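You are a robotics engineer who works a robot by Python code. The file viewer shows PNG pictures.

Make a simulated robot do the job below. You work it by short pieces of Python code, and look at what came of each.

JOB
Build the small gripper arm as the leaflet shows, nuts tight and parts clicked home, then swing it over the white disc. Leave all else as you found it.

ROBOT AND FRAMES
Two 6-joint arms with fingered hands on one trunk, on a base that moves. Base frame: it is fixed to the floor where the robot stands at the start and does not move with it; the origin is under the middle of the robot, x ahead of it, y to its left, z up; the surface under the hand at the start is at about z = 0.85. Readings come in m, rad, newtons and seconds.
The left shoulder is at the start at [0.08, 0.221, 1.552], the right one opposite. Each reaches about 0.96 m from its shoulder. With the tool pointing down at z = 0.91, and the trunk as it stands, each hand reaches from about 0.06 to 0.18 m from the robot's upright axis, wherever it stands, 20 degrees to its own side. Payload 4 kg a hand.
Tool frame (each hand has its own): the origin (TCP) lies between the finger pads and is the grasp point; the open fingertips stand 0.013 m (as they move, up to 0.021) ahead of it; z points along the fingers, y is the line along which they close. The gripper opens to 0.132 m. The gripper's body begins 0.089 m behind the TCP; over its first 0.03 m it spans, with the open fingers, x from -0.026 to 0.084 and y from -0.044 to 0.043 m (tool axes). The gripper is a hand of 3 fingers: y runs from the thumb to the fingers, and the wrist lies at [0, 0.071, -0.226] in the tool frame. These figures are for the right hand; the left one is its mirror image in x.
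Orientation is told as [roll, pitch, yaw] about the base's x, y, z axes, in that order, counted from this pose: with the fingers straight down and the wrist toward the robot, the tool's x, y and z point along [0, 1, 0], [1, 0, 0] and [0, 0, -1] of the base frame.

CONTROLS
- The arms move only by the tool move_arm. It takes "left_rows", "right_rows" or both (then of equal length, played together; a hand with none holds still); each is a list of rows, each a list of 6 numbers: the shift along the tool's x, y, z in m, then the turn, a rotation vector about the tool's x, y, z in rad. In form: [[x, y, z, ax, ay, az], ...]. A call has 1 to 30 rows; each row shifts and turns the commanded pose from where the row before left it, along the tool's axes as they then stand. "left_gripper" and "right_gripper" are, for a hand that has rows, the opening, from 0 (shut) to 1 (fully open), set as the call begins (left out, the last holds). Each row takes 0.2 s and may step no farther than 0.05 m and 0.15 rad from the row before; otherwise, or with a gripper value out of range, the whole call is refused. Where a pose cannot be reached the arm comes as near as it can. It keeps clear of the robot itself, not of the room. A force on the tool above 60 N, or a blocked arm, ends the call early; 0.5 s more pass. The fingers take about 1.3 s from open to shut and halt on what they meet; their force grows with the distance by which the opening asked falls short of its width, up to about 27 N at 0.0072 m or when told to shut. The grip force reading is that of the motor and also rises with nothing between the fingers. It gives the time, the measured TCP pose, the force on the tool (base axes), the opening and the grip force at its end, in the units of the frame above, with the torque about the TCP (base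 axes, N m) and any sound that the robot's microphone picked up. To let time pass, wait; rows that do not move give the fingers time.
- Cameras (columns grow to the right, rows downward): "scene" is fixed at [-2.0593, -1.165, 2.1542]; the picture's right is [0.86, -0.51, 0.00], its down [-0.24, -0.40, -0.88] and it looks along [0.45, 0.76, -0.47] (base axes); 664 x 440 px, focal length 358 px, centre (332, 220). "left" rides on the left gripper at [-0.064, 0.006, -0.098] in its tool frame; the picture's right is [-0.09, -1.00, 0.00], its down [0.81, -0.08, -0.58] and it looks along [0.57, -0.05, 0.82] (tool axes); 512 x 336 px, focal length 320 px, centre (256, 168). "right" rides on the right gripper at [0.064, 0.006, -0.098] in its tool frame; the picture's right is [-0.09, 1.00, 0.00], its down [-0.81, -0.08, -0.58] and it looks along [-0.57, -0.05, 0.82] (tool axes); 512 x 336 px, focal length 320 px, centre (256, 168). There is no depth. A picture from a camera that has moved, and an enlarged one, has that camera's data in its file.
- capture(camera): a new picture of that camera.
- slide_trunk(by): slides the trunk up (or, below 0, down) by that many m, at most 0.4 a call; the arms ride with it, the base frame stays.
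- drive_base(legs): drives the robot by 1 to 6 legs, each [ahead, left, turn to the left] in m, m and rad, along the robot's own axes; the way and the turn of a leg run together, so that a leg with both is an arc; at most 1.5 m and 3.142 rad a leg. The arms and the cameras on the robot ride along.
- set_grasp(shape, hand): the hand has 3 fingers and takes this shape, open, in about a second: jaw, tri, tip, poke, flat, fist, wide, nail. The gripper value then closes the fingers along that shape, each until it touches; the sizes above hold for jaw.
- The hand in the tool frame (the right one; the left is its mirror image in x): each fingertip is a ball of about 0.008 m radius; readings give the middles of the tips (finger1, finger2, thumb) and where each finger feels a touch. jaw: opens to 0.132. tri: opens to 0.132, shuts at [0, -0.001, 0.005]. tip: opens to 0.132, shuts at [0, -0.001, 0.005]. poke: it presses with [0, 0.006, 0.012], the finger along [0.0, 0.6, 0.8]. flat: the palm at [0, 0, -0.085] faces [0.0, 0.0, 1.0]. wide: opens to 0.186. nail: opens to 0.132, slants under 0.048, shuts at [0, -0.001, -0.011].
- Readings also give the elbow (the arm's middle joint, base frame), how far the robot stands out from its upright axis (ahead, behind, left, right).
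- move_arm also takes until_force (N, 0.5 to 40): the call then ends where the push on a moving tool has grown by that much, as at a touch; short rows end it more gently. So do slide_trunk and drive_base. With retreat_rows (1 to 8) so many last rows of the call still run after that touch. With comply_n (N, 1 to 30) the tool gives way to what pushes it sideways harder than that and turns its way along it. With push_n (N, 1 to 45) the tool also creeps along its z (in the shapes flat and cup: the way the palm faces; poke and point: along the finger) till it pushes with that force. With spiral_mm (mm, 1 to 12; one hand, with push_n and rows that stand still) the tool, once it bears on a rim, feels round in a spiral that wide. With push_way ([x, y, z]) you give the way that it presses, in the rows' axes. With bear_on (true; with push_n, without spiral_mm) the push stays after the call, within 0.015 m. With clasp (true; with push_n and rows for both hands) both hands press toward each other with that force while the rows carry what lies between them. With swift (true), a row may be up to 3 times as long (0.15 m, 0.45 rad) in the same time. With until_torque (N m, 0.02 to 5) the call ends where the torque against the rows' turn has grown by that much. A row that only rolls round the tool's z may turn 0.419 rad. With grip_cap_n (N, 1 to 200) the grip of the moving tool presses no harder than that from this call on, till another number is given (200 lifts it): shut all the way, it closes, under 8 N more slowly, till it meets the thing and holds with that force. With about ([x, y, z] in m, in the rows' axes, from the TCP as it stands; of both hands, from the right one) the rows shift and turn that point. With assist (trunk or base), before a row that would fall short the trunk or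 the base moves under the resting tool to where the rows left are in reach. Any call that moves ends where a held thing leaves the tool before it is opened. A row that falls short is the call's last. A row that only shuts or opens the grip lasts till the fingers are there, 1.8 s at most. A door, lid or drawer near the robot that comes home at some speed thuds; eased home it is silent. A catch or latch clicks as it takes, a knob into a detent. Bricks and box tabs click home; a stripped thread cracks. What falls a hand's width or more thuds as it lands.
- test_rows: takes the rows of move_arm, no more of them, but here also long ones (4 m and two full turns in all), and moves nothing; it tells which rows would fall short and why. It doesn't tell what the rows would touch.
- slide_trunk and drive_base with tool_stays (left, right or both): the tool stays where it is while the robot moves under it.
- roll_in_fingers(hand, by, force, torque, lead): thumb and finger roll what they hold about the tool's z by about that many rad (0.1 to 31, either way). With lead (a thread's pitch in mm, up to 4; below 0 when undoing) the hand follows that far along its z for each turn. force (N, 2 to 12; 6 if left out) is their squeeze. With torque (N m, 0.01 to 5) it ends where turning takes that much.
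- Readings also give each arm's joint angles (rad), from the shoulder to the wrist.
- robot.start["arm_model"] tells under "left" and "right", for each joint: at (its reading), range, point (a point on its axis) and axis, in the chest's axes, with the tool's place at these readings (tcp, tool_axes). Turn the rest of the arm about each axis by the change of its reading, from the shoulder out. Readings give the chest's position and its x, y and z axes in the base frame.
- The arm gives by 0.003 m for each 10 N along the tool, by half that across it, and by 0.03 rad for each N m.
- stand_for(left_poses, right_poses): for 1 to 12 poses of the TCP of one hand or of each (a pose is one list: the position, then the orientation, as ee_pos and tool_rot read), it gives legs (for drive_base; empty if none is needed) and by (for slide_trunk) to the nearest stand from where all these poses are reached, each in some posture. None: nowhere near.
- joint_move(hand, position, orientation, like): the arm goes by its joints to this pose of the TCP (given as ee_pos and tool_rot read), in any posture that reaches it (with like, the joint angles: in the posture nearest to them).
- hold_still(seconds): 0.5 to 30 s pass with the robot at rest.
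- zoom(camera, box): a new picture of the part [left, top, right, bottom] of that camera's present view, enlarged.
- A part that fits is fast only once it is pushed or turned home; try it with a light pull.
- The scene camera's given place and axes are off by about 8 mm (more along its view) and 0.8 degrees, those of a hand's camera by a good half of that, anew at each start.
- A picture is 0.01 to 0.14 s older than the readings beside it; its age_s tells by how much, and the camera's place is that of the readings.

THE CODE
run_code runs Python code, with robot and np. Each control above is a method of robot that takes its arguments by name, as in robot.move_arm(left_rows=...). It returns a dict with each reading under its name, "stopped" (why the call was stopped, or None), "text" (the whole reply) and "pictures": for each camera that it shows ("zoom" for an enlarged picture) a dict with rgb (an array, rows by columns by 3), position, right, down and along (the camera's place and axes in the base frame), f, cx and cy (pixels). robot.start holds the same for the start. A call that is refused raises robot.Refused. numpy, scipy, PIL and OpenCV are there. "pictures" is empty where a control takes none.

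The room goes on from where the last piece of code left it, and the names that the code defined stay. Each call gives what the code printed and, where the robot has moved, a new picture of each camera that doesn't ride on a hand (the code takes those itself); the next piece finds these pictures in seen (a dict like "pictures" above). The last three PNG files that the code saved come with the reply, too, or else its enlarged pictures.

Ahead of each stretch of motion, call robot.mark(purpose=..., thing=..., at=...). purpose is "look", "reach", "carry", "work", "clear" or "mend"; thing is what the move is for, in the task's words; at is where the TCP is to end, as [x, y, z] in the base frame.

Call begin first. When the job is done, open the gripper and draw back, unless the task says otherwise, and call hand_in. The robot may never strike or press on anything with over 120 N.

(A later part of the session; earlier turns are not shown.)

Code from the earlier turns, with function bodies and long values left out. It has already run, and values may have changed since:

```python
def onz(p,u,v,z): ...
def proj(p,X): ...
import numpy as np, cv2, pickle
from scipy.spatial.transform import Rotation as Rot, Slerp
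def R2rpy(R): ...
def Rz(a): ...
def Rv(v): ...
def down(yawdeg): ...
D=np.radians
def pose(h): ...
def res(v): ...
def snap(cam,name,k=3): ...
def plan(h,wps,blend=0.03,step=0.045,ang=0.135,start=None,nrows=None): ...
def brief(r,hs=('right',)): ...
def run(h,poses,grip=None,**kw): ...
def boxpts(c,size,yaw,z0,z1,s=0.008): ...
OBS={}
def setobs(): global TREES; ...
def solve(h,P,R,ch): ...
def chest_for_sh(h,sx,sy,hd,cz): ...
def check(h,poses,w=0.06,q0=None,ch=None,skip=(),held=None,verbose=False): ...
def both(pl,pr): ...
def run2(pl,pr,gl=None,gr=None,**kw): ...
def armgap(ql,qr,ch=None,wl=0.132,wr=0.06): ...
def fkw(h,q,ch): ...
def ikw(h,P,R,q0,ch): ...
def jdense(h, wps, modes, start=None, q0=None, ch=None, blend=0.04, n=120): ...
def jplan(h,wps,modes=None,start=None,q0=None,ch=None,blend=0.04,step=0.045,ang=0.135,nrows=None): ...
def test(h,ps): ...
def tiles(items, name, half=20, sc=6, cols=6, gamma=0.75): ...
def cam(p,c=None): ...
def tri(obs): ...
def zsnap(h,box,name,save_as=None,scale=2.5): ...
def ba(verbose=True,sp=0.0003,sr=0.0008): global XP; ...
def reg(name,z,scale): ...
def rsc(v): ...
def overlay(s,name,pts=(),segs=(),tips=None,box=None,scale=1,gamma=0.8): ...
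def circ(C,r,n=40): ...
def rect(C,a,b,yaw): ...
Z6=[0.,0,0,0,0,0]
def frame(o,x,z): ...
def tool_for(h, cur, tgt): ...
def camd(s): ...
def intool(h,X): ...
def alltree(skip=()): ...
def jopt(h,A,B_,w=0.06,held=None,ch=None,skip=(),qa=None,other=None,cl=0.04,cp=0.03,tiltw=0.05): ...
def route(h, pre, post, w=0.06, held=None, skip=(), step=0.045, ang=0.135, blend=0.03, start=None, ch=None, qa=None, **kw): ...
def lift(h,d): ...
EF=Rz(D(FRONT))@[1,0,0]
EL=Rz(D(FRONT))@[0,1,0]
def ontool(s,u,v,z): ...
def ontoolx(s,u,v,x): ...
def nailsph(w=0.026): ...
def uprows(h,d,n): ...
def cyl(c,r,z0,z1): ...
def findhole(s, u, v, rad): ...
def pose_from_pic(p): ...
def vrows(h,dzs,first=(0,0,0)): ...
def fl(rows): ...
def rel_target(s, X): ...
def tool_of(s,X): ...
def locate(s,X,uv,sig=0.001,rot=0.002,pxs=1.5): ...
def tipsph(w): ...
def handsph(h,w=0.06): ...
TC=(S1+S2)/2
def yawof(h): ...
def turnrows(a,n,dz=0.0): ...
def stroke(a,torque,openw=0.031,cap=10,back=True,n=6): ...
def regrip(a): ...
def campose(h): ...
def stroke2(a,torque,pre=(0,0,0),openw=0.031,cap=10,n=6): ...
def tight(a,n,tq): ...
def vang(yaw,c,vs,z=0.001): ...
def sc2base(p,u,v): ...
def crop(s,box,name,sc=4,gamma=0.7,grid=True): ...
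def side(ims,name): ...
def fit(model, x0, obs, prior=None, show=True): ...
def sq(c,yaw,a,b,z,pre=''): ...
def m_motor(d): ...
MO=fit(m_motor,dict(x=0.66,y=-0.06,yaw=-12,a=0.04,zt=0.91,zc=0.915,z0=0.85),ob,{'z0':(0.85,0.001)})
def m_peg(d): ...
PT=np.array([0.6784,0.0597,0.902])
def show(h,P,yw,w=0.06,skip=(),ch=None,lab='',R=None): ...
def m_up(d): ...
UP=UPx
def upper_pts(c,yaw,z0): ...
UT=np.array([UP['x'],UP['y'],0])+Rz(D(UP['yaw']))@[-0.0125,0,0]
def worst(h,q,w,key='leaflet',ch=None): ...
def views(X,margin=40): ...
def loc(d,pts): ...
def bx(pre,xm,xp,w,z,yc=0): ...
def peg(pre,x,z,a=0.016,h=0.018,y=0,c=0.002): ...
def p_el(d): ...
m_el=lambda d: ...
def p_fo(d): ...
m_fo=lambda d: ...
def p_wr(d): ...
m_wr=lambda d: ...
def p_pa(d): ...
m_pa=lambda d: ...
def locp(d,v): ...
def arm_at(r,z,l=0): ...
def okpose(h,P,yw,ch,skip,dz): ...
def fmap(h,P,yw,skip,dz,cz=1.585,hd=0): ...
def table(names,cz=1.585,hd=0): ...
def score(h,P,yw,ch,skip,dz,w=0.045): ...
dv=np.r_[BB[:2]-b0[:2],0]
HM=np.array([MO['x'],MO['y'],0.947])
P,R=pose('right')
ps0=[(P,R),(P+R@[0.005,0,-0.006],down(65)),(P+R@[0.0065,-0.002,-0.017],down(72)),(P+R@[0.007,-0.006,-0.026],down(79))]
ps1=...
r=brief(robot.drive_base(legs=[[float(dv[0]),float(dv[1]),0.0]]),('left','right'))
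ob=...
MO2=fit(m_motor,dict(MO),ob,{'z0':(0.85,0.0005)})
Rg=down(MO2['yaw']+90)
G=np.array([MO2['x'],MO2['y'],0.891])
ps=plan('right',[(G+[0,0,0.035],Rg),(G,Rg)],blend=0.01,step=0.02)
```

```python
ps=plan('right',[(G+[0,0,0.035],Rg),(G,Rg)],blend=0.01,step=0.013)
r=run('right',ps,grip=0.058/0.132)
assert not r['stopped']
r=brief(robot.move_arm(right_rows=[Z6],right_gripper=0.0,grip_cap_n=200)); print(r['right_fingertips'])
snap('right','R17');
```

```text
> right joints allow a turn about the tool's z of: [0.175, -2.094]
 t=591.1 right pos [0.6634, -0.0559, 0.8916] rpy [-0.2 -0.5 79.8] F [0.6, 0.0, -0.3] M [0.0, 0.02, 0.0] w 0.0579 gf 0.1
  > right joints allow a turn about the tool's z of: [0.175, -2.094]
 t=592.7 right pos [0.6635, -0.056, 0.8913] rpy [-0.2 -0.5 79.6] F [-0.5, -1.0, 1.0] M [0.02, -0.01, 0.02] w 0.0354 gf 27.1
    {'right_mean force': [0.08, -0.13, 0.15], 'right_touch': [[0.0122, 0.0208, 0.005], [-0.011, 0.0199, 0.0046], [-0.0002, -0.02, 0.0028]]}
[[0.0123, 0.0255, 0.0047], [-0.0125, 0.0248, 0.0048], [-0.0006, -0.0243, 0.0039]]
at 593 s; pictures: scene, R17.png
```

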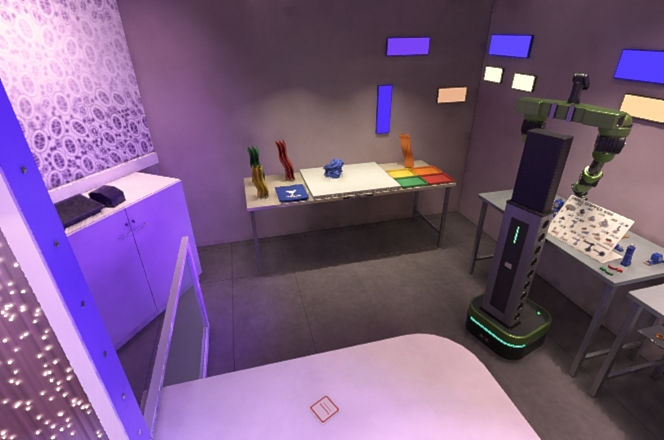

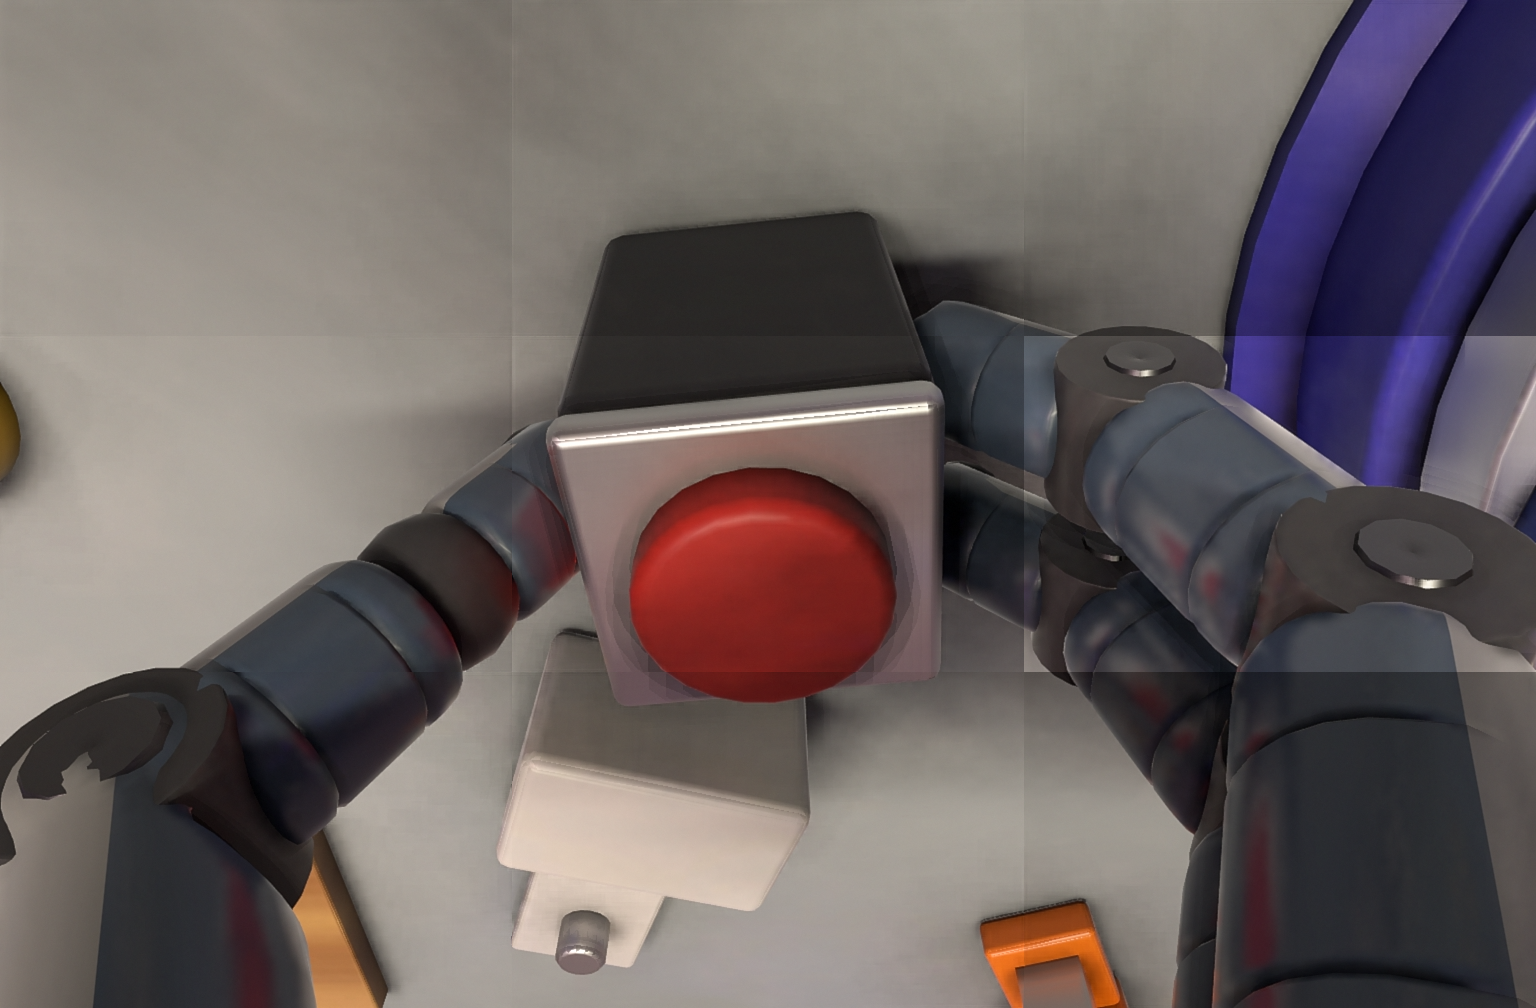

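```python
OBS.pop('motor',None); setobs()
def heldbox(xr,yr,zr,r=0.006):
    g=[np.linspace(a+r,b-r,max(2,int((b-a)/0.012)+1)) for a,b in (xr,yr,zr)]
    return np.array([[x,y,z,r*1.15] for x in g[0] for y in g[1] for z in g[2]])
held=heldbox((-0.02,0.02),(-0.02,0.02),(-0.014,0.0415))
P,R=pose('right')
Hh=np.array([PT[0],PT[1],0.998])
ps=plan('right',[(P+[0,0,0.03],down(82)),([0.668,-0.035,0.97],down(115)),(Hh-0.035*EF+[0,0,0.0],down(155)),(Hh,down(164.4))],blend=0.03,step=0.035)
check('right',ps,0.036,held=held,verbose=True); test('right',ps)
for s,uv in (('R15',(251,287)),('R15',(202,469)),('R16',(1431,87)),('R16',(1315,347)),('R15',(649,136)),('R15',(962,312))):
    X=onz(cam(s),*uv,0.902)-TC; print(s,round(X@EF,4),round(X@EL,4))
```

```text
0 [ 0.6636 -0.0557  0.9111] [-0.54  0.52  0.    0.76 -0.53 -1.74 -0.85] m0.27 c0.023 leaflet e0.0000
1 [ 0.6644 -0.0516  0.9315] [-0.55  0.47  0.    0.9  -0.58 -1.76 -0.99] m0.25 c0.026 leaflet e0.0000
2 [ 0.6654 -0.0469  0.9424] [-0.57  0.44  0.    0.98 -0.62 -1.74 -1.11] m0.27 c0.027 leaflet e0.0000
3 [ 0.6664 -0.0423  0.9532] [-0.58  0.41  0.    1.06 -0.66 -1.71 -1.24] m0.30 c0.030 leaflet e0.0000
4 [ 0.6674 -0.0375  0.9639] [-0.59  0.39  0.    1.13 -0.68 -1.67 -1.36] m0.33 c0.034 leaflet e0.0000
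5 [ 0.668  -0.0298  0.972 ] [-0.61  0.37  0.    1.18 -0.69 -1.63 -1.46] m0.38 c0.037 leaflet e0.0000
6 [ 0.6682 -0.0189  0.9774] [-0.63  0.36  0.    1.21 -0.7  -1.57 -1.56] m0.43 c0.040 leaflet e0.0000
7 [ 0.6684 -0.0077  0.9825] [-0.64  0.35  0.    1.23 -0.69 -1.52 -1.66] m0.49 c0.042 tt e0.0000
8 [0.6686 0.0035 0.9877] [-0.66  0.34  0.    1.26 -0.68 -1.46 -1.76] m0.55 c0.037 tt e0.0000
9 [0.6687 0.0147 0.9928] [-0.67  0.34  0.    1.28 -0.66 -1.4  -1.86] m0.61 c0.036 tt e0.0000
10 [0.6703 0.0287 0.9969] [-0.68  0.34  0.    1.29 -0.64 -1.34 -1.96] m0.67 c0.035 tt e0.0000
11 [0.6751 0.0479 0.998 ] [-0.7   0.37  0.    1.25 -0.61 -1.28 -2.03] m0.73 c0.021 shoulder e0.0000
12 [0.6784 0.0597 0.998 ] [-0.71  0.39  0.    1.22 -0.6  -1.24 -2.07] m0.77 c0.010 shoulder e0.0000
right: 13 rows, ikerr 0.0000, margin 0.25 @1, clear 0.010 shoulder @12, dq 0.18
  test: every row is in reach
R15 -0.0762 0.0214
R15 -0.0763 -0.0206
R16 -0.0769 0.0215
R16 -0.0804 -0.0177
R15 -0.0291 0.0762
R15 0.0291 0.0765
at 593 s; pictures: scene
```

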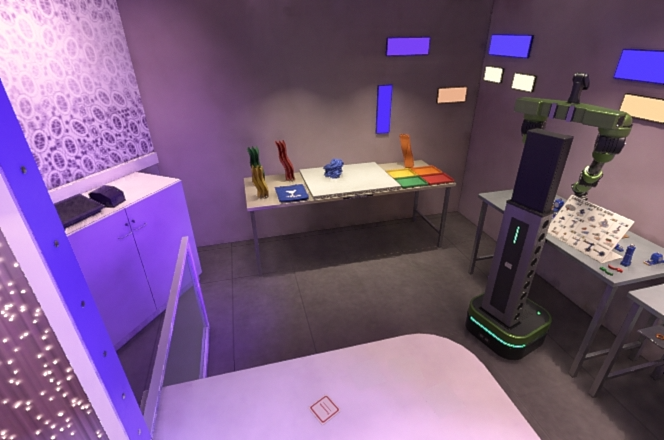

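```python
robot.mark(purpose='carry',thing='large motor',at=[float(PT[0]),float(PT[1]),0.9435])
ps=plan('right',[(P+[0,0,0.03],down(82)),([0.668,-0.035,0.97],down(115)),(Hh-0.035*EF+[0,0,0.0],down(155)),(Hh-0.004*EF,down(164.4))],blend=0.03,step=0.035)
r=run('right',ps)
snap('right','R18');
```

```text
> right joints allow a turn about the tool's z of: [1.745, -0.698]
 t=596.1 right pos [0.6755, 0.0556, 0.9983] rpy [  0.2   0.1 164.7] F [-0.4, -0.5, -2.0] M [-0.01, 0.0, -0.02] w 0.0353 gf 27.0
    {'right_touch': [[0.0117, 0.0199, 0.0045], [-0.0107, 0.0201, 0.0051], [0.0003, -0.0197, 0.0024]]}
at 596 s; pictures: scene, R18.png
```

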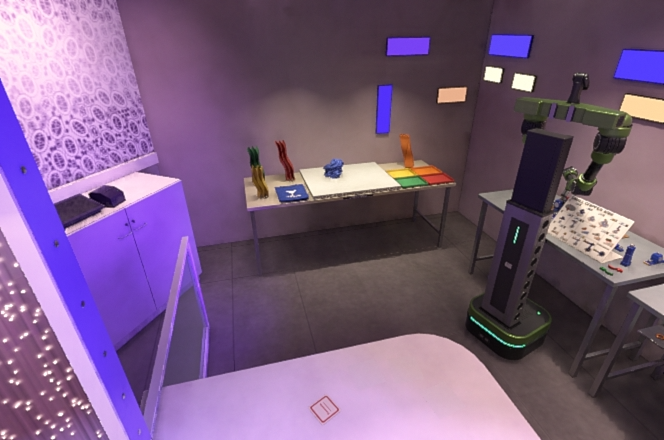

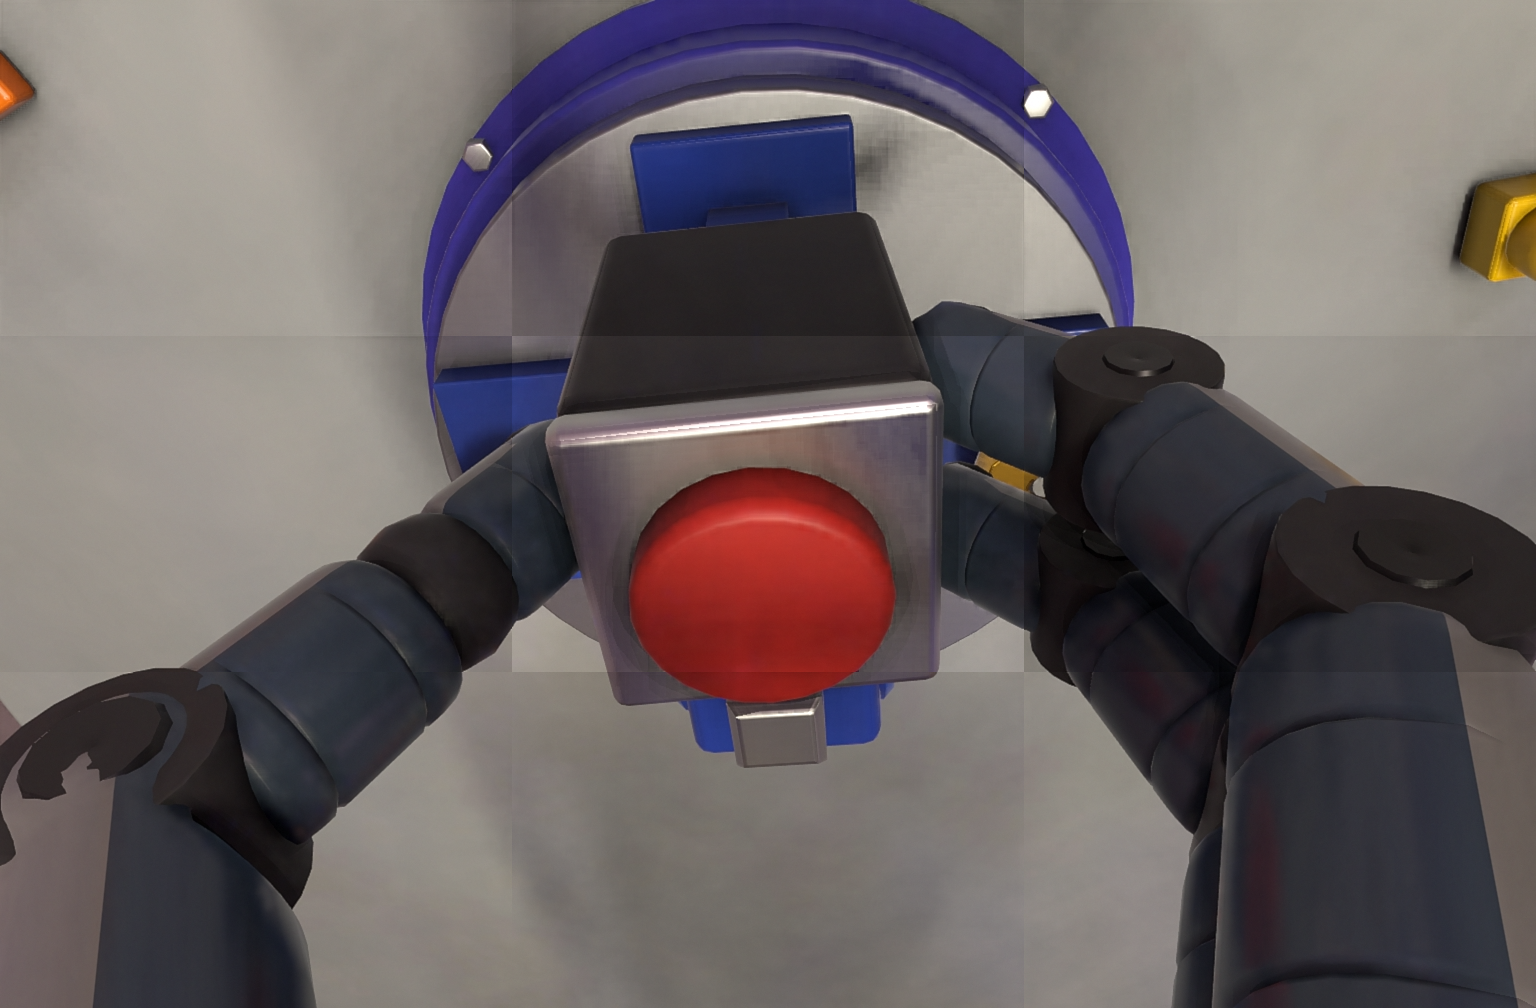

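```python
def pose6(d):
    return np.array([d['x'],d['y'],d['z']]),Rv(D(np.array([d.get('ta',0),d.get('tb',0),0])))@Rz(D(d['yaw']))
def fitpart(pts,obs,x0,zs=0.001,ts=1.0,extra=None,show=True):
    def m(d):
        o,R=pose6(d); P_=pts(d) if callable(pts) else pts
        return {k:o+R@np.array(v,float) for k,v in P_.items()}
    x=dict(dict(ta=0,tb=0),**x0); pr={'z':(x0['z'],zs),'ta':(x['ta'],ts),'tb':(x['tb'],ts)}; pr.update(extra or {})
    return fit(m,x,obs,pr,show)
P_MOTOR={**bx('t',-0.0197,0.0197,0.0394,0.0554),**bx('b',-0.0197,0.0197,0.0394,0),'cap':(0,0,0.0614)}
P_SH={**bx('tab',-0.0763,-0.029,0.042,0.008),**bx('pl',-0.0291,0.0291,0.1526,0.008),**peg('r',-0.056,0.008),**peg('u',0,0.074)}
Pn,Rn=pose('right')
mh=fitpart(P_MOTOR,[('R18',n,u,v) for n,u,v in [('tmm',545.5,430),('tmp',945,395),('tpp',941,679),('tpm',616,708),('bmm',607.5,238),('bmp',874.5,209.5),('cap',763,607)]],dict(x=Pn[0],y=Pn[1],z=Pn[2]-0.0413,yaw=74.4))
sh=fitpart(P_SH,[('R18',n,u,v) for n,u,v in [('tabmm',631,146),('tabmp',853,125),('rbmm',708,208.5),('rbmp',788,202),('utmm',738,716),('utmp',814,710),('utpp',817,761),('utpm',746,767),('plmm',436,381)]],dict(x=TC[0],y=TC[1],z=0.894,yaw=74.4),ts=0.3)
o,R=pose6(sh); tg=o+R@[-0.056,0,0.008]; print(tg, tg-pose6(mh)[0])
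```

```text
{'ta': '-0.29(0.16)', 'tb': '-1.77(0.17)', 'x': '0.6781(0.0002)', 'y': '0.0561(0.0002)', 'z': '0.9585(0.0002)', 'yaw': '74.32(0.17)'}
  res [1.6 0.8 2.1 1.1 1.4 1.9 2.4]
{'ta': '0.08(0.27)', 'tb': '0.29(0.29)', 'x': '0.6946(0.0004)', 'y': '0.1122(0.0002)', 'z': '0.8951(0.0004)', 'yaw': '74.74(0.33)'}
  res [4.2 2.6 5.2 6.  1.  3.3 1.  2.9 5.7]
[0.6799 0.0582 0.9031] [ 0.0019  0.0021 -0.0554]
at 596 s; pictures: none, as the robot has not moved
```

```python
def ovl(s,items,box,sc=3,gamma=0.6):
    t=crop(s,box,None,sc,gamma); c=cam(s)
    for pts,d in items:
        o,R=pose6(d) if 'z' in d else (np.array([d['x'],d['y'],d['z0']]),Rz(D(d['yaw'])))
        pre={k[:-2] for k in pts if k.endswith('pp')}
        for p in pre:
            Q=[(proj(c,o+R@np.array(pts[p+n],float))-box[:2])*sc for n in ('pp','pm','mm','mp')]
            for q in Q: cv2.circle(t,(int(q[0]*16),int(q[1]*16)),2*16,(255,255,0),1,cv2.LINE_AA,4)
    return t
side([ovl('R18',[(P_SH,sh),(P_MOTOR,mh)],(590,90,900,260),3.2),ovl('R18',[(P_SH,sh)],(670,670,900,790),2.3)],'a.png')
side([ovl('R18',[(P_MOTOR,mh)],(520,190,980,730),1.9)],'b.png')
```

```text
at 596 s; pictures: a.png, b.png
```

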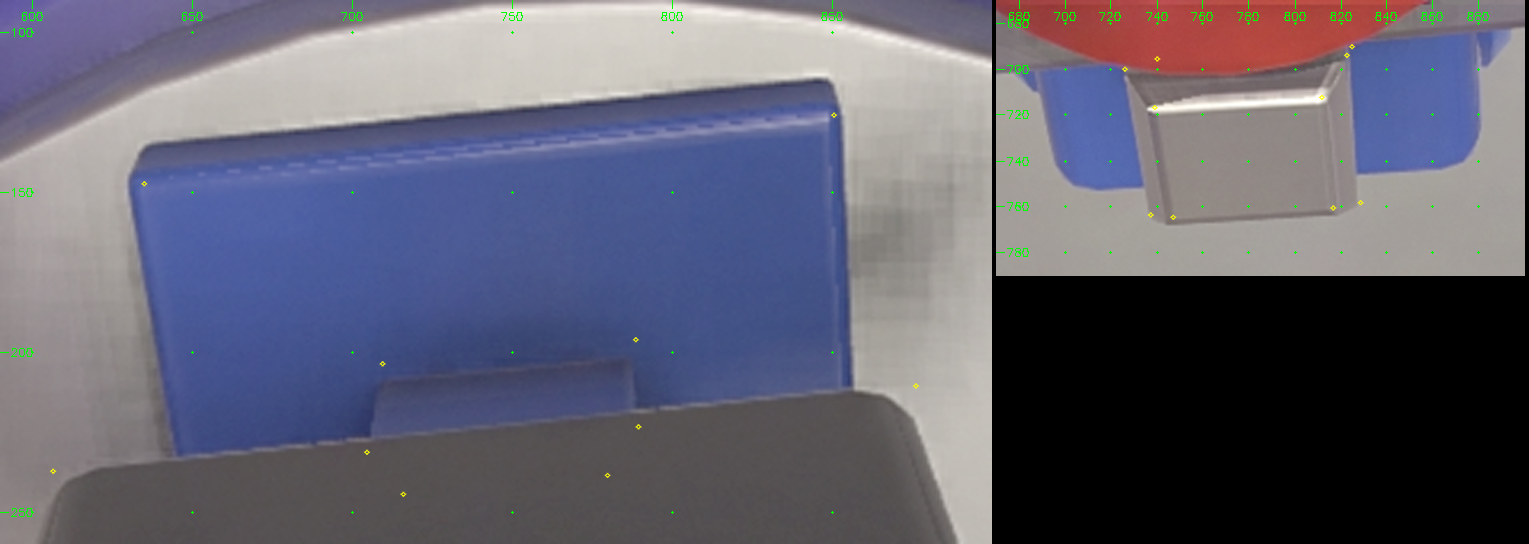

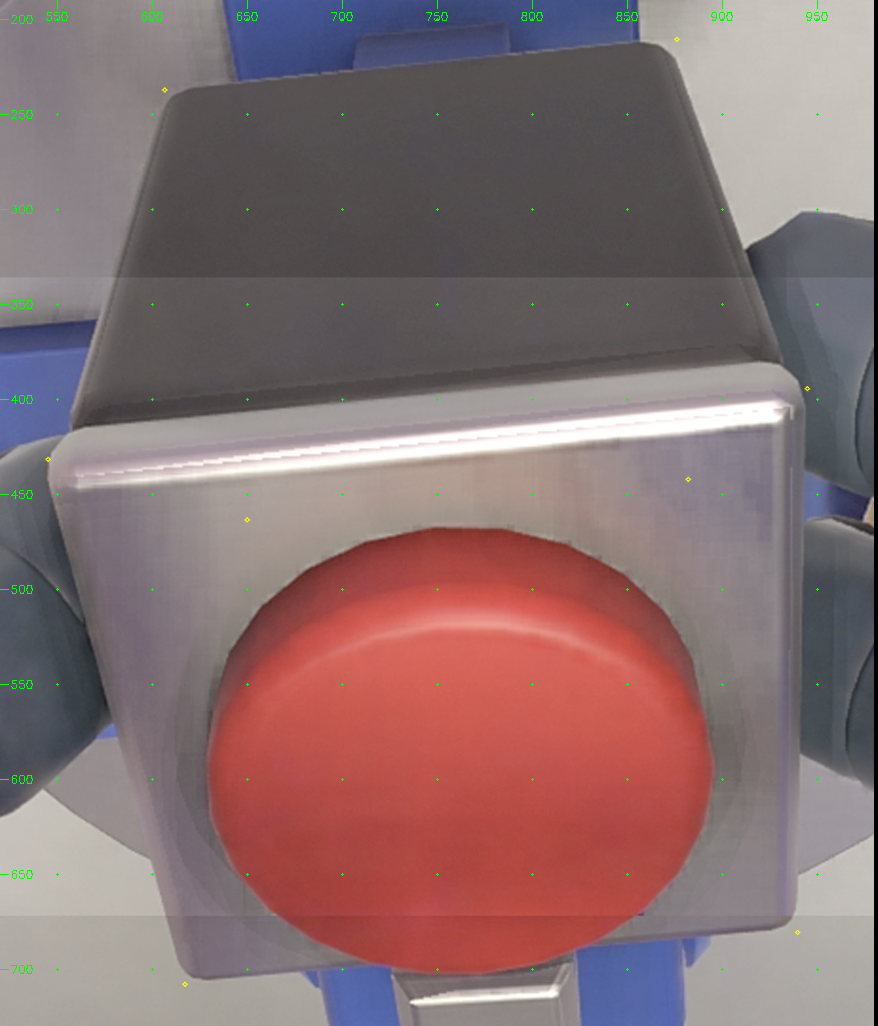

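```python
P_SH={**bx('tab',-0.0765,-0.029,0.0435,0.008),**bx('pl',-0.0291,0.0291,0.1526,0.008),**peg('r',-0.0552,0.008),**peg('u',0,0.074)}
sh=fitpart(P_SH,[('R18',n,u,v) for n,u,v in [('tabmm',630,146),('tabmp',853.5,124),('rbmm',708,208.5),('rbmp',788,202),('utmm',738,717.5),('utmp',812,713),('utpp',816,763),('utpm',746,767.5),('plmm',436,381)]],dict(x=TC[0],y=TC[1],z=0.894,yaw=74.4),ts=0.3)
def goal(h,part,base,local,dyaw=0,level=False):
    # tool pose that puts the held part's origin at 'local' of the base part
    P,R=pose(h); op,Rp=pose6(part); ob_,Rb=pose6(base); ot=ob_+Rb@np.array(local,float)
    Rt=(Rz(D(base['yaw'])) if level else Rb)@Rz(D(dyaw)); dR=Rt@Rp.T
    return ot+dR@(P-op),dR@R
def descend(h,G,gap,fast=0.012,slow=0.003,over=0.003,lat=0.6):
    # rows to the goal: lateral/turn correction done in the free part, then straight down
    P,R=pose(h); A=(G[0]+[0,0,gap],G[1])
    n=max(2,int(np.ceil((P[2]-A[0][2])/fast))); sl=Slerp([0,1],Rot.from_matrix([R,G[1]])); ps=[]
    for i in range(1,n+1):
        t=i/n; s=min(1,t/lat); ps.append((np.r_[P[:2]+(A[0][:2]-P[:2])*s,P[2]+(A[0][2]-P[2])*t],sl(s).as_matrix()))
    m=int(np.ceil((gap+over)/slow))
    return ps,[(A[0]-[0,0,(gap+over)*i/m],G[1]) for i in range(1,m+1)]
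G=goal('right',mh,sh,(-0.0552,0,0.008)); print(G[0],np.degrees(R2rpy(G[1])),pose('right')[0])
p1,p2=descend('right',G,0.022)
check('right',p1+p2,0.036,skip=('tt',)); test('right',p1+p2)
r=run('right',p1+p2,until_force=7)
print('z above goal',r['right_ee_pos'][2]-G[0][2])
snap('right','R19');
```

```text
{'ta': '-0.04(0.26)', 'tb': '0.42(0.29)', 'x': '0.6946(0.0004)', 'y': '0.1122(0.0002)', 'z': '0.8953(0.0004)', 'yaw': '74.85(0.31)'}
  res [1.1 0.6 1.5 1.8 0.7 1.4 1.4 1.9 6.3]
[0.6792 0.0582 0.9433] [  0.5058  -2.1294 165.1921] [0.6755 0.0556 0.9983]
right: 12 rows, ikerr 0.0000, margin 0.79 @0, clear 0.005 shoulder @10, dq 0.06
  test: every row is in reach
  > right joints allow a turn about the tool's z of: [0.873, -0.698]
  > heard: snap
 t=599.6 right pos [0.6798, 0.0592, 0.943] rpy [  0.8  -2.2 165. ] F [-1.7, 0.5, 3.2] M [0.02, -0.05, 0.01] w 0.0353 gf 27.2
    {'right_touch': [[0.0121, 0.02, 0.0048], [-0.0126, 0.0196, 0.005], [0.0006, -0.0199, 0.0037]]}
z above goal -0.00028070950848047005
at 600 s; pictures: scene, R19.png
```

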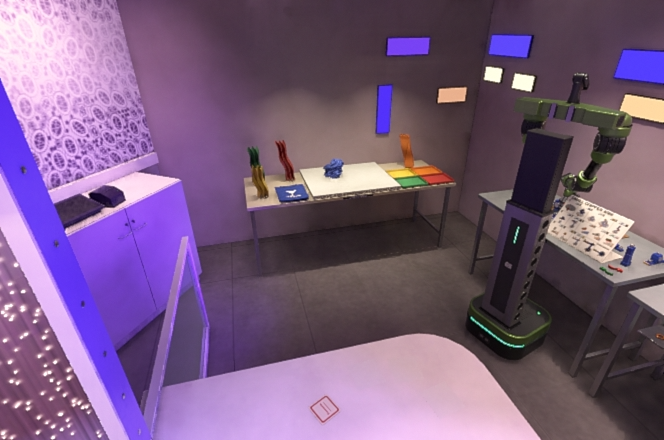

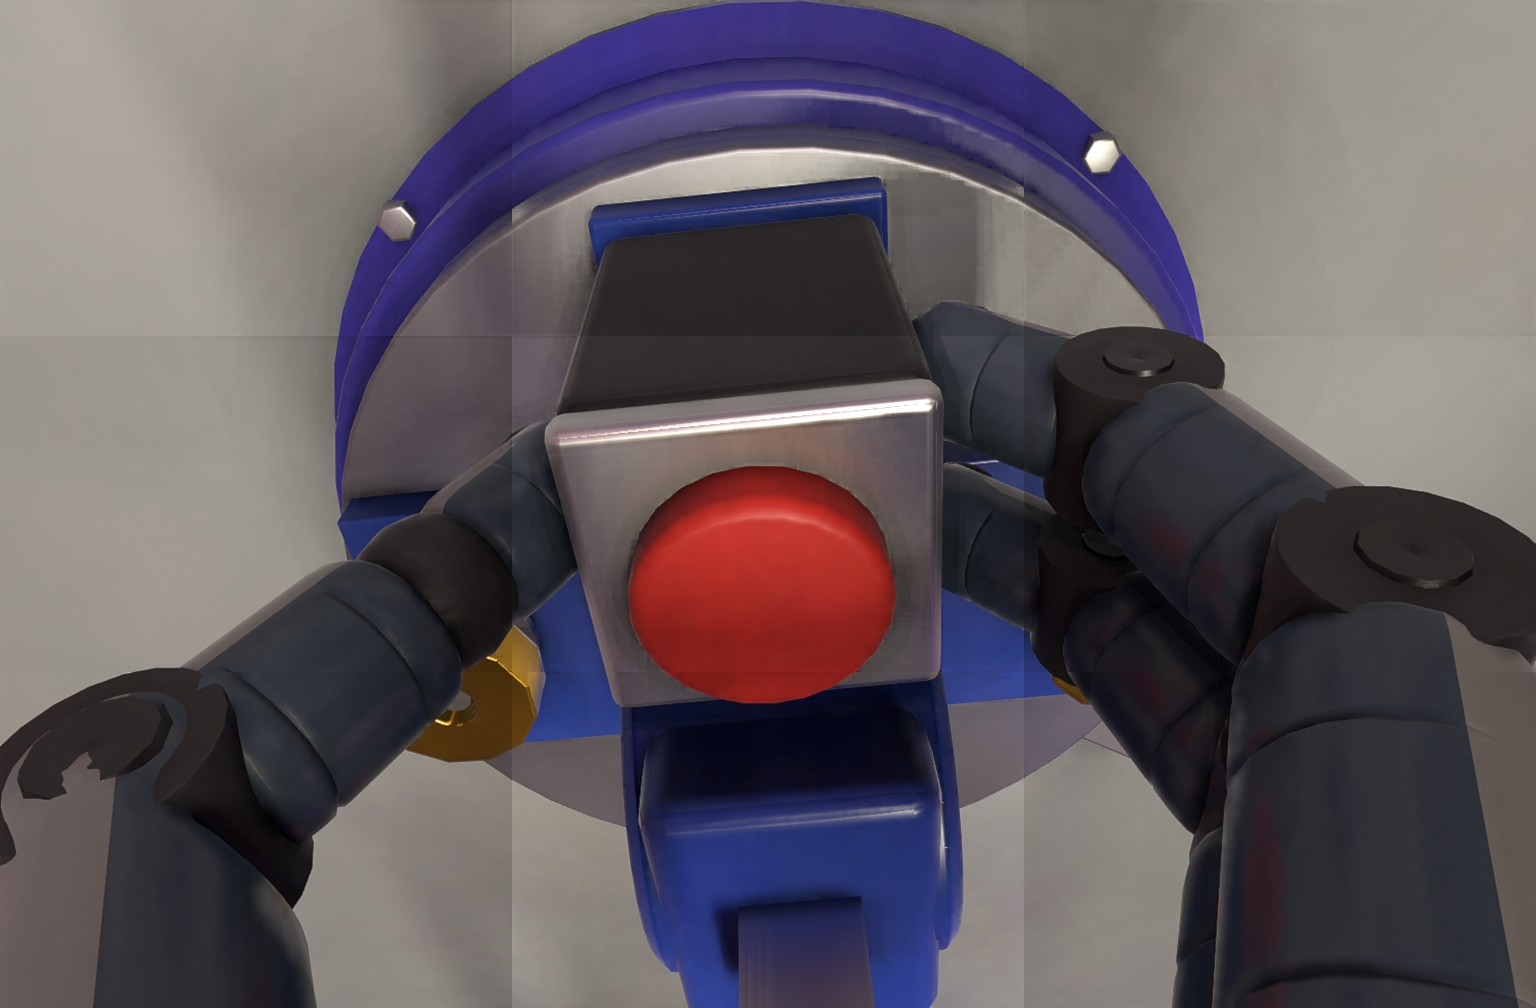

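```python
def zmove(h,dz,n=2,hold=2,**kw):
    P,R=pose(h); v=R.T@np.array([0,0,dz/n]); rows=[[float(x) for x in v]+[0,0,0]]*n+[Z6]*hold
    return brief(robot.move_arm(**{h+'_rows':rows},**kw),(h,))
robot.mark(purpose='work',thing='large motor',at=[0.6798,0.0592,0.944])
r=zmove('right',0.003)
```

```text
> right joints allow a turn about the tool's z of: [0.873, -0.698]
 t=600.5 right pos [0.6797, 0.0591, 0.9431] rpy [  0.8  -2.2 165. ] F [-1.2, 0.0, -0.2] M [0.0, -0.04, 0.04] w 0.0353 gf 27.0
    {'right_mean force': [-1.46, 0.4, 0.39], 'right_touch': [[0.0123, 0.0205, 0.0049], [-0.0122, 0.0201, 0.0053], [0.0001, -0.0195, 0.003]]}
at 601 s; pictures: scene
```

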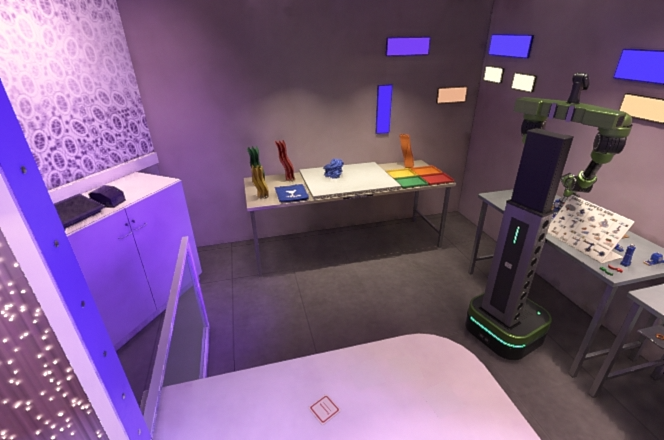

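```python
r=zmove('right',0.004)
```

```text
> right joints allow a turn about the tool's z of: [0.873, -0.698]
 t=601.4 right pos [0.6793, 0.0596, 0.9432] rpy [  0.9  -2.2 165. ] F [-3.0, 1.3, -10.1] M [0.01, -0.17, 0.04] w 0.0353 gf 27.0
    {'right_mean force': [-1.47, 1.49, -8.77], 'right_touch': [[0.0115, 0.0202, 0.0049], [-0.012, 0.0199, 0.0042], [0.0003, -0.0205, 0.0032]]}
at 601 s; pictures: scene
```

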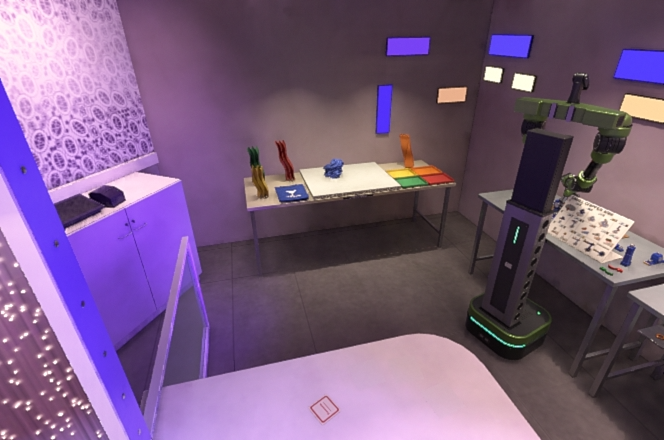

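```python
OBS['motor']=np.vstack([boxpts(arm_at(-0.0552,0),(0.04,0.04),74.4,0.902,0.958,0.005),cyl(arm_at(-0.0552,0)[:2],0.014,0.958,0.964)]); setobs()
P,R=pose('right')
robot.mark(purpose='clear',thing='large motor',at=[0.678,0.055,0.99])
r=run('right',[(P-[0,0,0.003],R),(P+[0,0,0.008],R),(P+[0,0,0.03]-0.002*EF,down(165))],grip=0.052/0.132)
HU=UT+[0,0,1.04]
ey=np.array([np.cos(D(82)),np.sin(D(82)),0])
ps=route('right',[lift('right',0.03)],[(HU-0.02*ey+[0,0,0.06],down(82)),(HU-0.006*ey,down(82))],w=0.04)
q=check('right',ps,0.04,verbose=True); test('right',ps)
```

```text
> right joints allow a turn about the tool's z of: [1.396, -0.698]
 t=602.7 right pos [0.679, 0.0564, 0.9776] rpy [ -0.3  -0.2 165.1] F [0.4, -0.4, 0.3] M [0.0, -0.01, 0.02] w 0.0528 gf 0.0
0 [0.6754 0.0494 0.9993] [-0.69  0.36  0.    1.27 -0.59 -1.24 -2.09] m0.76 c0.025 motor e0.0000
1 [0.6577 0.0126 1.0085] [-0.66  0.26  0.    1.44 -0.59 -1.31 -2.1 ] m0.69 c0.042 motor e0.0000
2 [ 0.6426 -0.0272  1.0126] [-0.62  0.17  0.    1.57 -0.59 -1.36 -2.1 ] m0.65 c0.060 leaflet e0.0000
3 [ 0.6308 -0.0678  1.0191] [-0.56  0.1   0.    1.68 -0.59 -1.4  -2.11] m0.61 c0.064 leaflet e0.0000
4 [ 0.622  -0.109   1.0267] [-0.49  0.04  0.    1.77 -0.59 -1.44 -2.12] m0.57 c0.067 leaflet e0.0000
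5 [ 0.6154 -0.1505  1.0344] [-0.4  -0.    0.    1.85 -0.58 -1.47 -2.15] m0.54 c0.066 leaflet e0.0000
6 [ 0.6103 -0.1924  1.0416] [-0.31 -0.03  0.    1.9  -0.57 -1.49 -2.18] m0.52 c0.067 leaflet e0.0000
7 [ 0.606  -0.2345  1.0479] [-0.2  -0.05  0.    1.94 -0.56 -1.5  -2.21] m0.50 c0.070 leaflet e0.0000
8 [ 0.6012 -0.2767  1.0531] [-0.09 -0.06  0.    1.97 -0.54 -1.52 -2.25] m0.49 c0.072 leaflet e0.0000
9 [ 0.5948 -0.3189  1.0574] [ 0.02 -0.06  0.    1.98 -0.53 -1.52 -2.28] m0.48 c0.073 leaflet e0.0000
10 [ 0.5857 -0.3605  1.0609] [ 0.13 -0.05  0.    1.99 -0.51 -1.53 -2.32] m0.48 c0.072 leaflet e0.0000
11 [ 0.573  -0.4012  1.064 ] [ 0.25 -0.05  0.    1.99 -0.5  -1.53 -2.36] m0.48 c0.068 leaflet e0.0000
12 [ 0.5556 -0.4402  1.0668] [ 0.36 -0.05  0.    2.   -0.49 -1.53 -2.39] m0.48 c0.061 leaflet e0.0000
13 [ 0.5327 -0.4762  1.0696] [ 0.47 -0.05  0.    2.01 -0.48 -1.52 -2.41] m0.48 c0.057 leaflet e0.0000
14 [ 0.5031 -0.5068  1.0728] [ 0.58 -0.06  0.    2.03 -0.48 -1.52 -2.43] m0.48 c0.039 leaflet e0.0000
15 [ 0.4664 -0.5281  1.0772] [ 0.68 -0.1   0.    2.08 -0.48 -1.52 -2.44] m0.48 c0.034 leaflet e0.0000
16 [ 0.425  -0.5335  1.0847] [ 0.77 -0.17  0.    2.17 -0.49 -1.53 -2.42] m0.40 c0.037 leaflet e0.0000
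17 [ 0.3857 -0.5209  1.0901] [ 0.82 -0.27  0.    2.27 -0.52 -1.52 -2.37] m0.30 c0.039 leaflet e0.0000
18 [ 0.3781 -0.5085  1.0588] [ 0.8  -0.34  0.    2.22 -0.54 -1.44 -2.28] m0.34 c0.026 leaflet e0.0000
19 [ 0.3787 -0.5042  1.04  ] [ 0.79 -0.35  0.    2.18 -0.55 -1.39 -2.24] m0.39 c0.020 leaflet e0.0000
right: 20 rows, ikerr 0.0000, margin 0.30 @17, clear 0.020 leaflet @19, dq 0.17
  test: every row is in reach
at 603 s; pictures: scene
```

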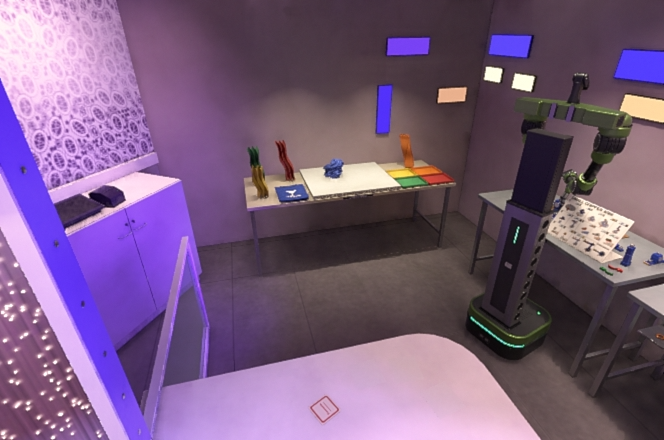

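```python
ps=route('right',[lift('right',0.03)],[(HU-0.035*ey+[0.03,0,0.03],down(84)),(HU-0.014*ey+[0,0,0.005],down(82))],w=0.04)
q=check('right',ps,0.04); test('right',ps)
robot.mark(purpose='reach',thing='upper arm',at=[float(UT[0]),float(UT[1]),0.972])
r=run('right',ps,grip=0.041/0.132)
snap('right','R20');
```

```text
right: 19 rows, ikerr 0.0000, margin 0.38 @18, clear 0.024 motor @0, dq 0.16
  test: every row is in reach
  > right joints allow a turn about the tool's z of: [0.873, -0.524]
 t=607.9 right pos [0.3802, -0.5113, 1.0425] rpy [-0.4  0.  82.2] F [-0.2, -0.1, -0.4] M [-0.01, 0.0, -0.02] w 0.0407 gf 0.0
at 608 s; pictures: scene, R20.png
```

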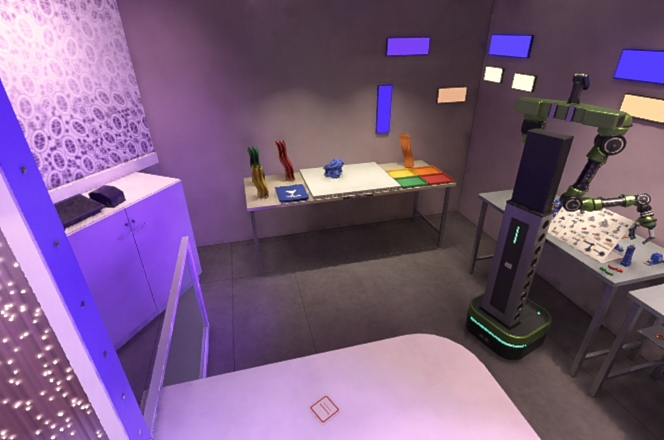

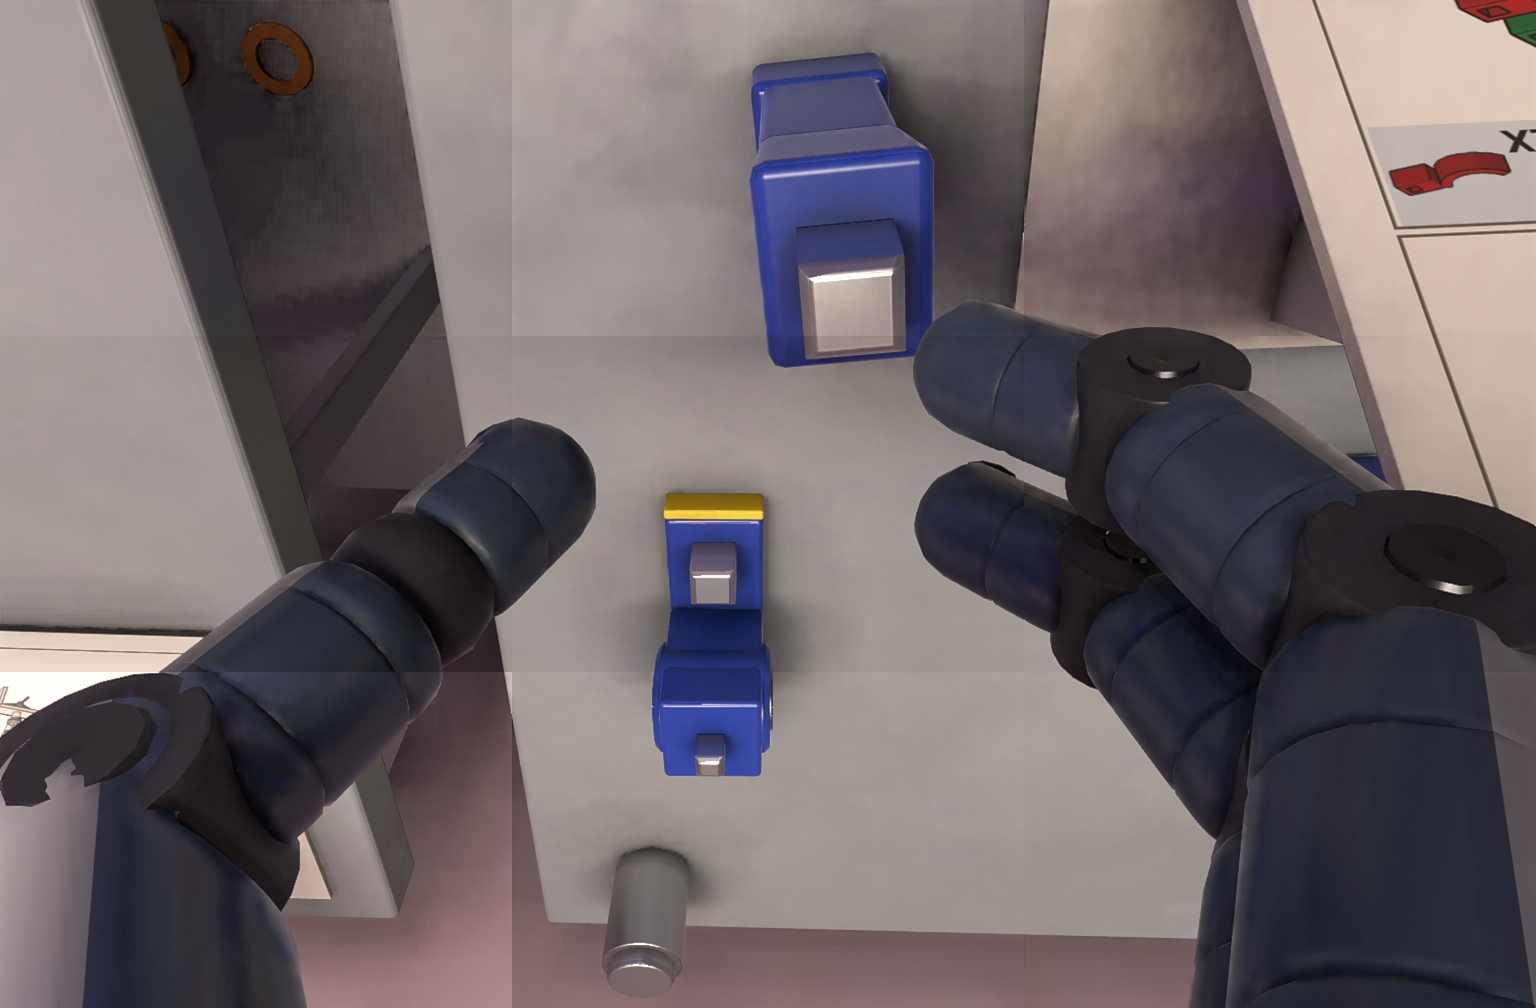

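```python
ob=[('Su',n+'S',u,v) for n,u,v in [('bmp',445,563),('bmm',563,625),('bpm',651,592),('fmp',473,498),('fmm',591,561),('fpm',679,527),('wmp',553,348),('wmm',649,395),('wpm',705,373),('tmp',592,213),('tmm',693,262),('tpm',769,232),('pmp',638,210),('pmm',697,236),('ppm',729,222),('qmp',667,161),('qmm',715,187),('qpm',745,177),('qpp',699,153)]]
ob+=[('R0',n,u,v) for n,u,v in [('bmp',250,855),('bpp',333,857),('bpm',348,895),('fpp',315,901),('fpm',328,939),('epp',258,985),('epm',275,1008)]]
o20=[('R20',n,u,v) for n,u,v in [('tmm',750,166),('tmp',933,148),('tpm',772,368),('pmm',796,228),('pmp',894,219),('qmm',811,282),('qmp',889,275),('qpp',892,345),('qpm',820,351),('fmm',751,83),('fmp',887,68),('bmm',754,65),('bmp',879,52),('wmm',760,141),('wmp',893,124)]]
UP=fit(m_up,dict(UP),ob+o20,{'z0':(0.85,0.0003)})
overlay('R20','a.png',segs=[[np.array([0.293,-0.415,0.85])*(1-t)+t*np.array([0.441,-0.444,1.115]) for t in np.linspace(0.3,0.9,10)]])
crop('R20',(720,30,960,390),'b.png',2.8);
```

```text
{'x': '0.3938(0.0002)', 'y': '-0.4978(0.0002)', 'yaw': '-7.86(0.22)', 'a': '0.0416(0.0004)', 'b': '0.0348(0.0003)', 'z0': '0.8514(0.0003)', 'z1': '0.8758(0.0004)', 'wa': '0.0263(0.0010)', 'wb': '0.0275(0.0003)', 'zw': '0.9337(0.0008)', 'wx': '-0.0092(0.0007)', 'wy': '-0.0007(0.0002)', 'a2': '0.0373(0.0003)', 'b2': '0.0290(0.0002)', 'zt': '0.9843(0.0006)', 'ox': '-0.0132(0.0003)', 'oy': '-0.0003(0.0002)', 'dx': '-0.0016(0.0009)', 'dy': '-0.0004(0.0003)', 's1': '0.0070(0.0002)', 's2': '0.0065(0.0002)'}
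  res [0.9 0.6 0.2 0.6 1.1 0.7 0.1 0.4 0.9 1.1 1.4 2.7 1.2 1.7 2.2 1.9 1.3 1.7 0.9 2.  0.5 0.8 1.3 2.1 2.9 2.4 0.4 1.1 4.6 0.7 1.8 2.  2.9 1.2 2.4 1.  2.  1.9 1.8
 2.3 1.7]
at 608 s; pictures: a.png, b.png
```

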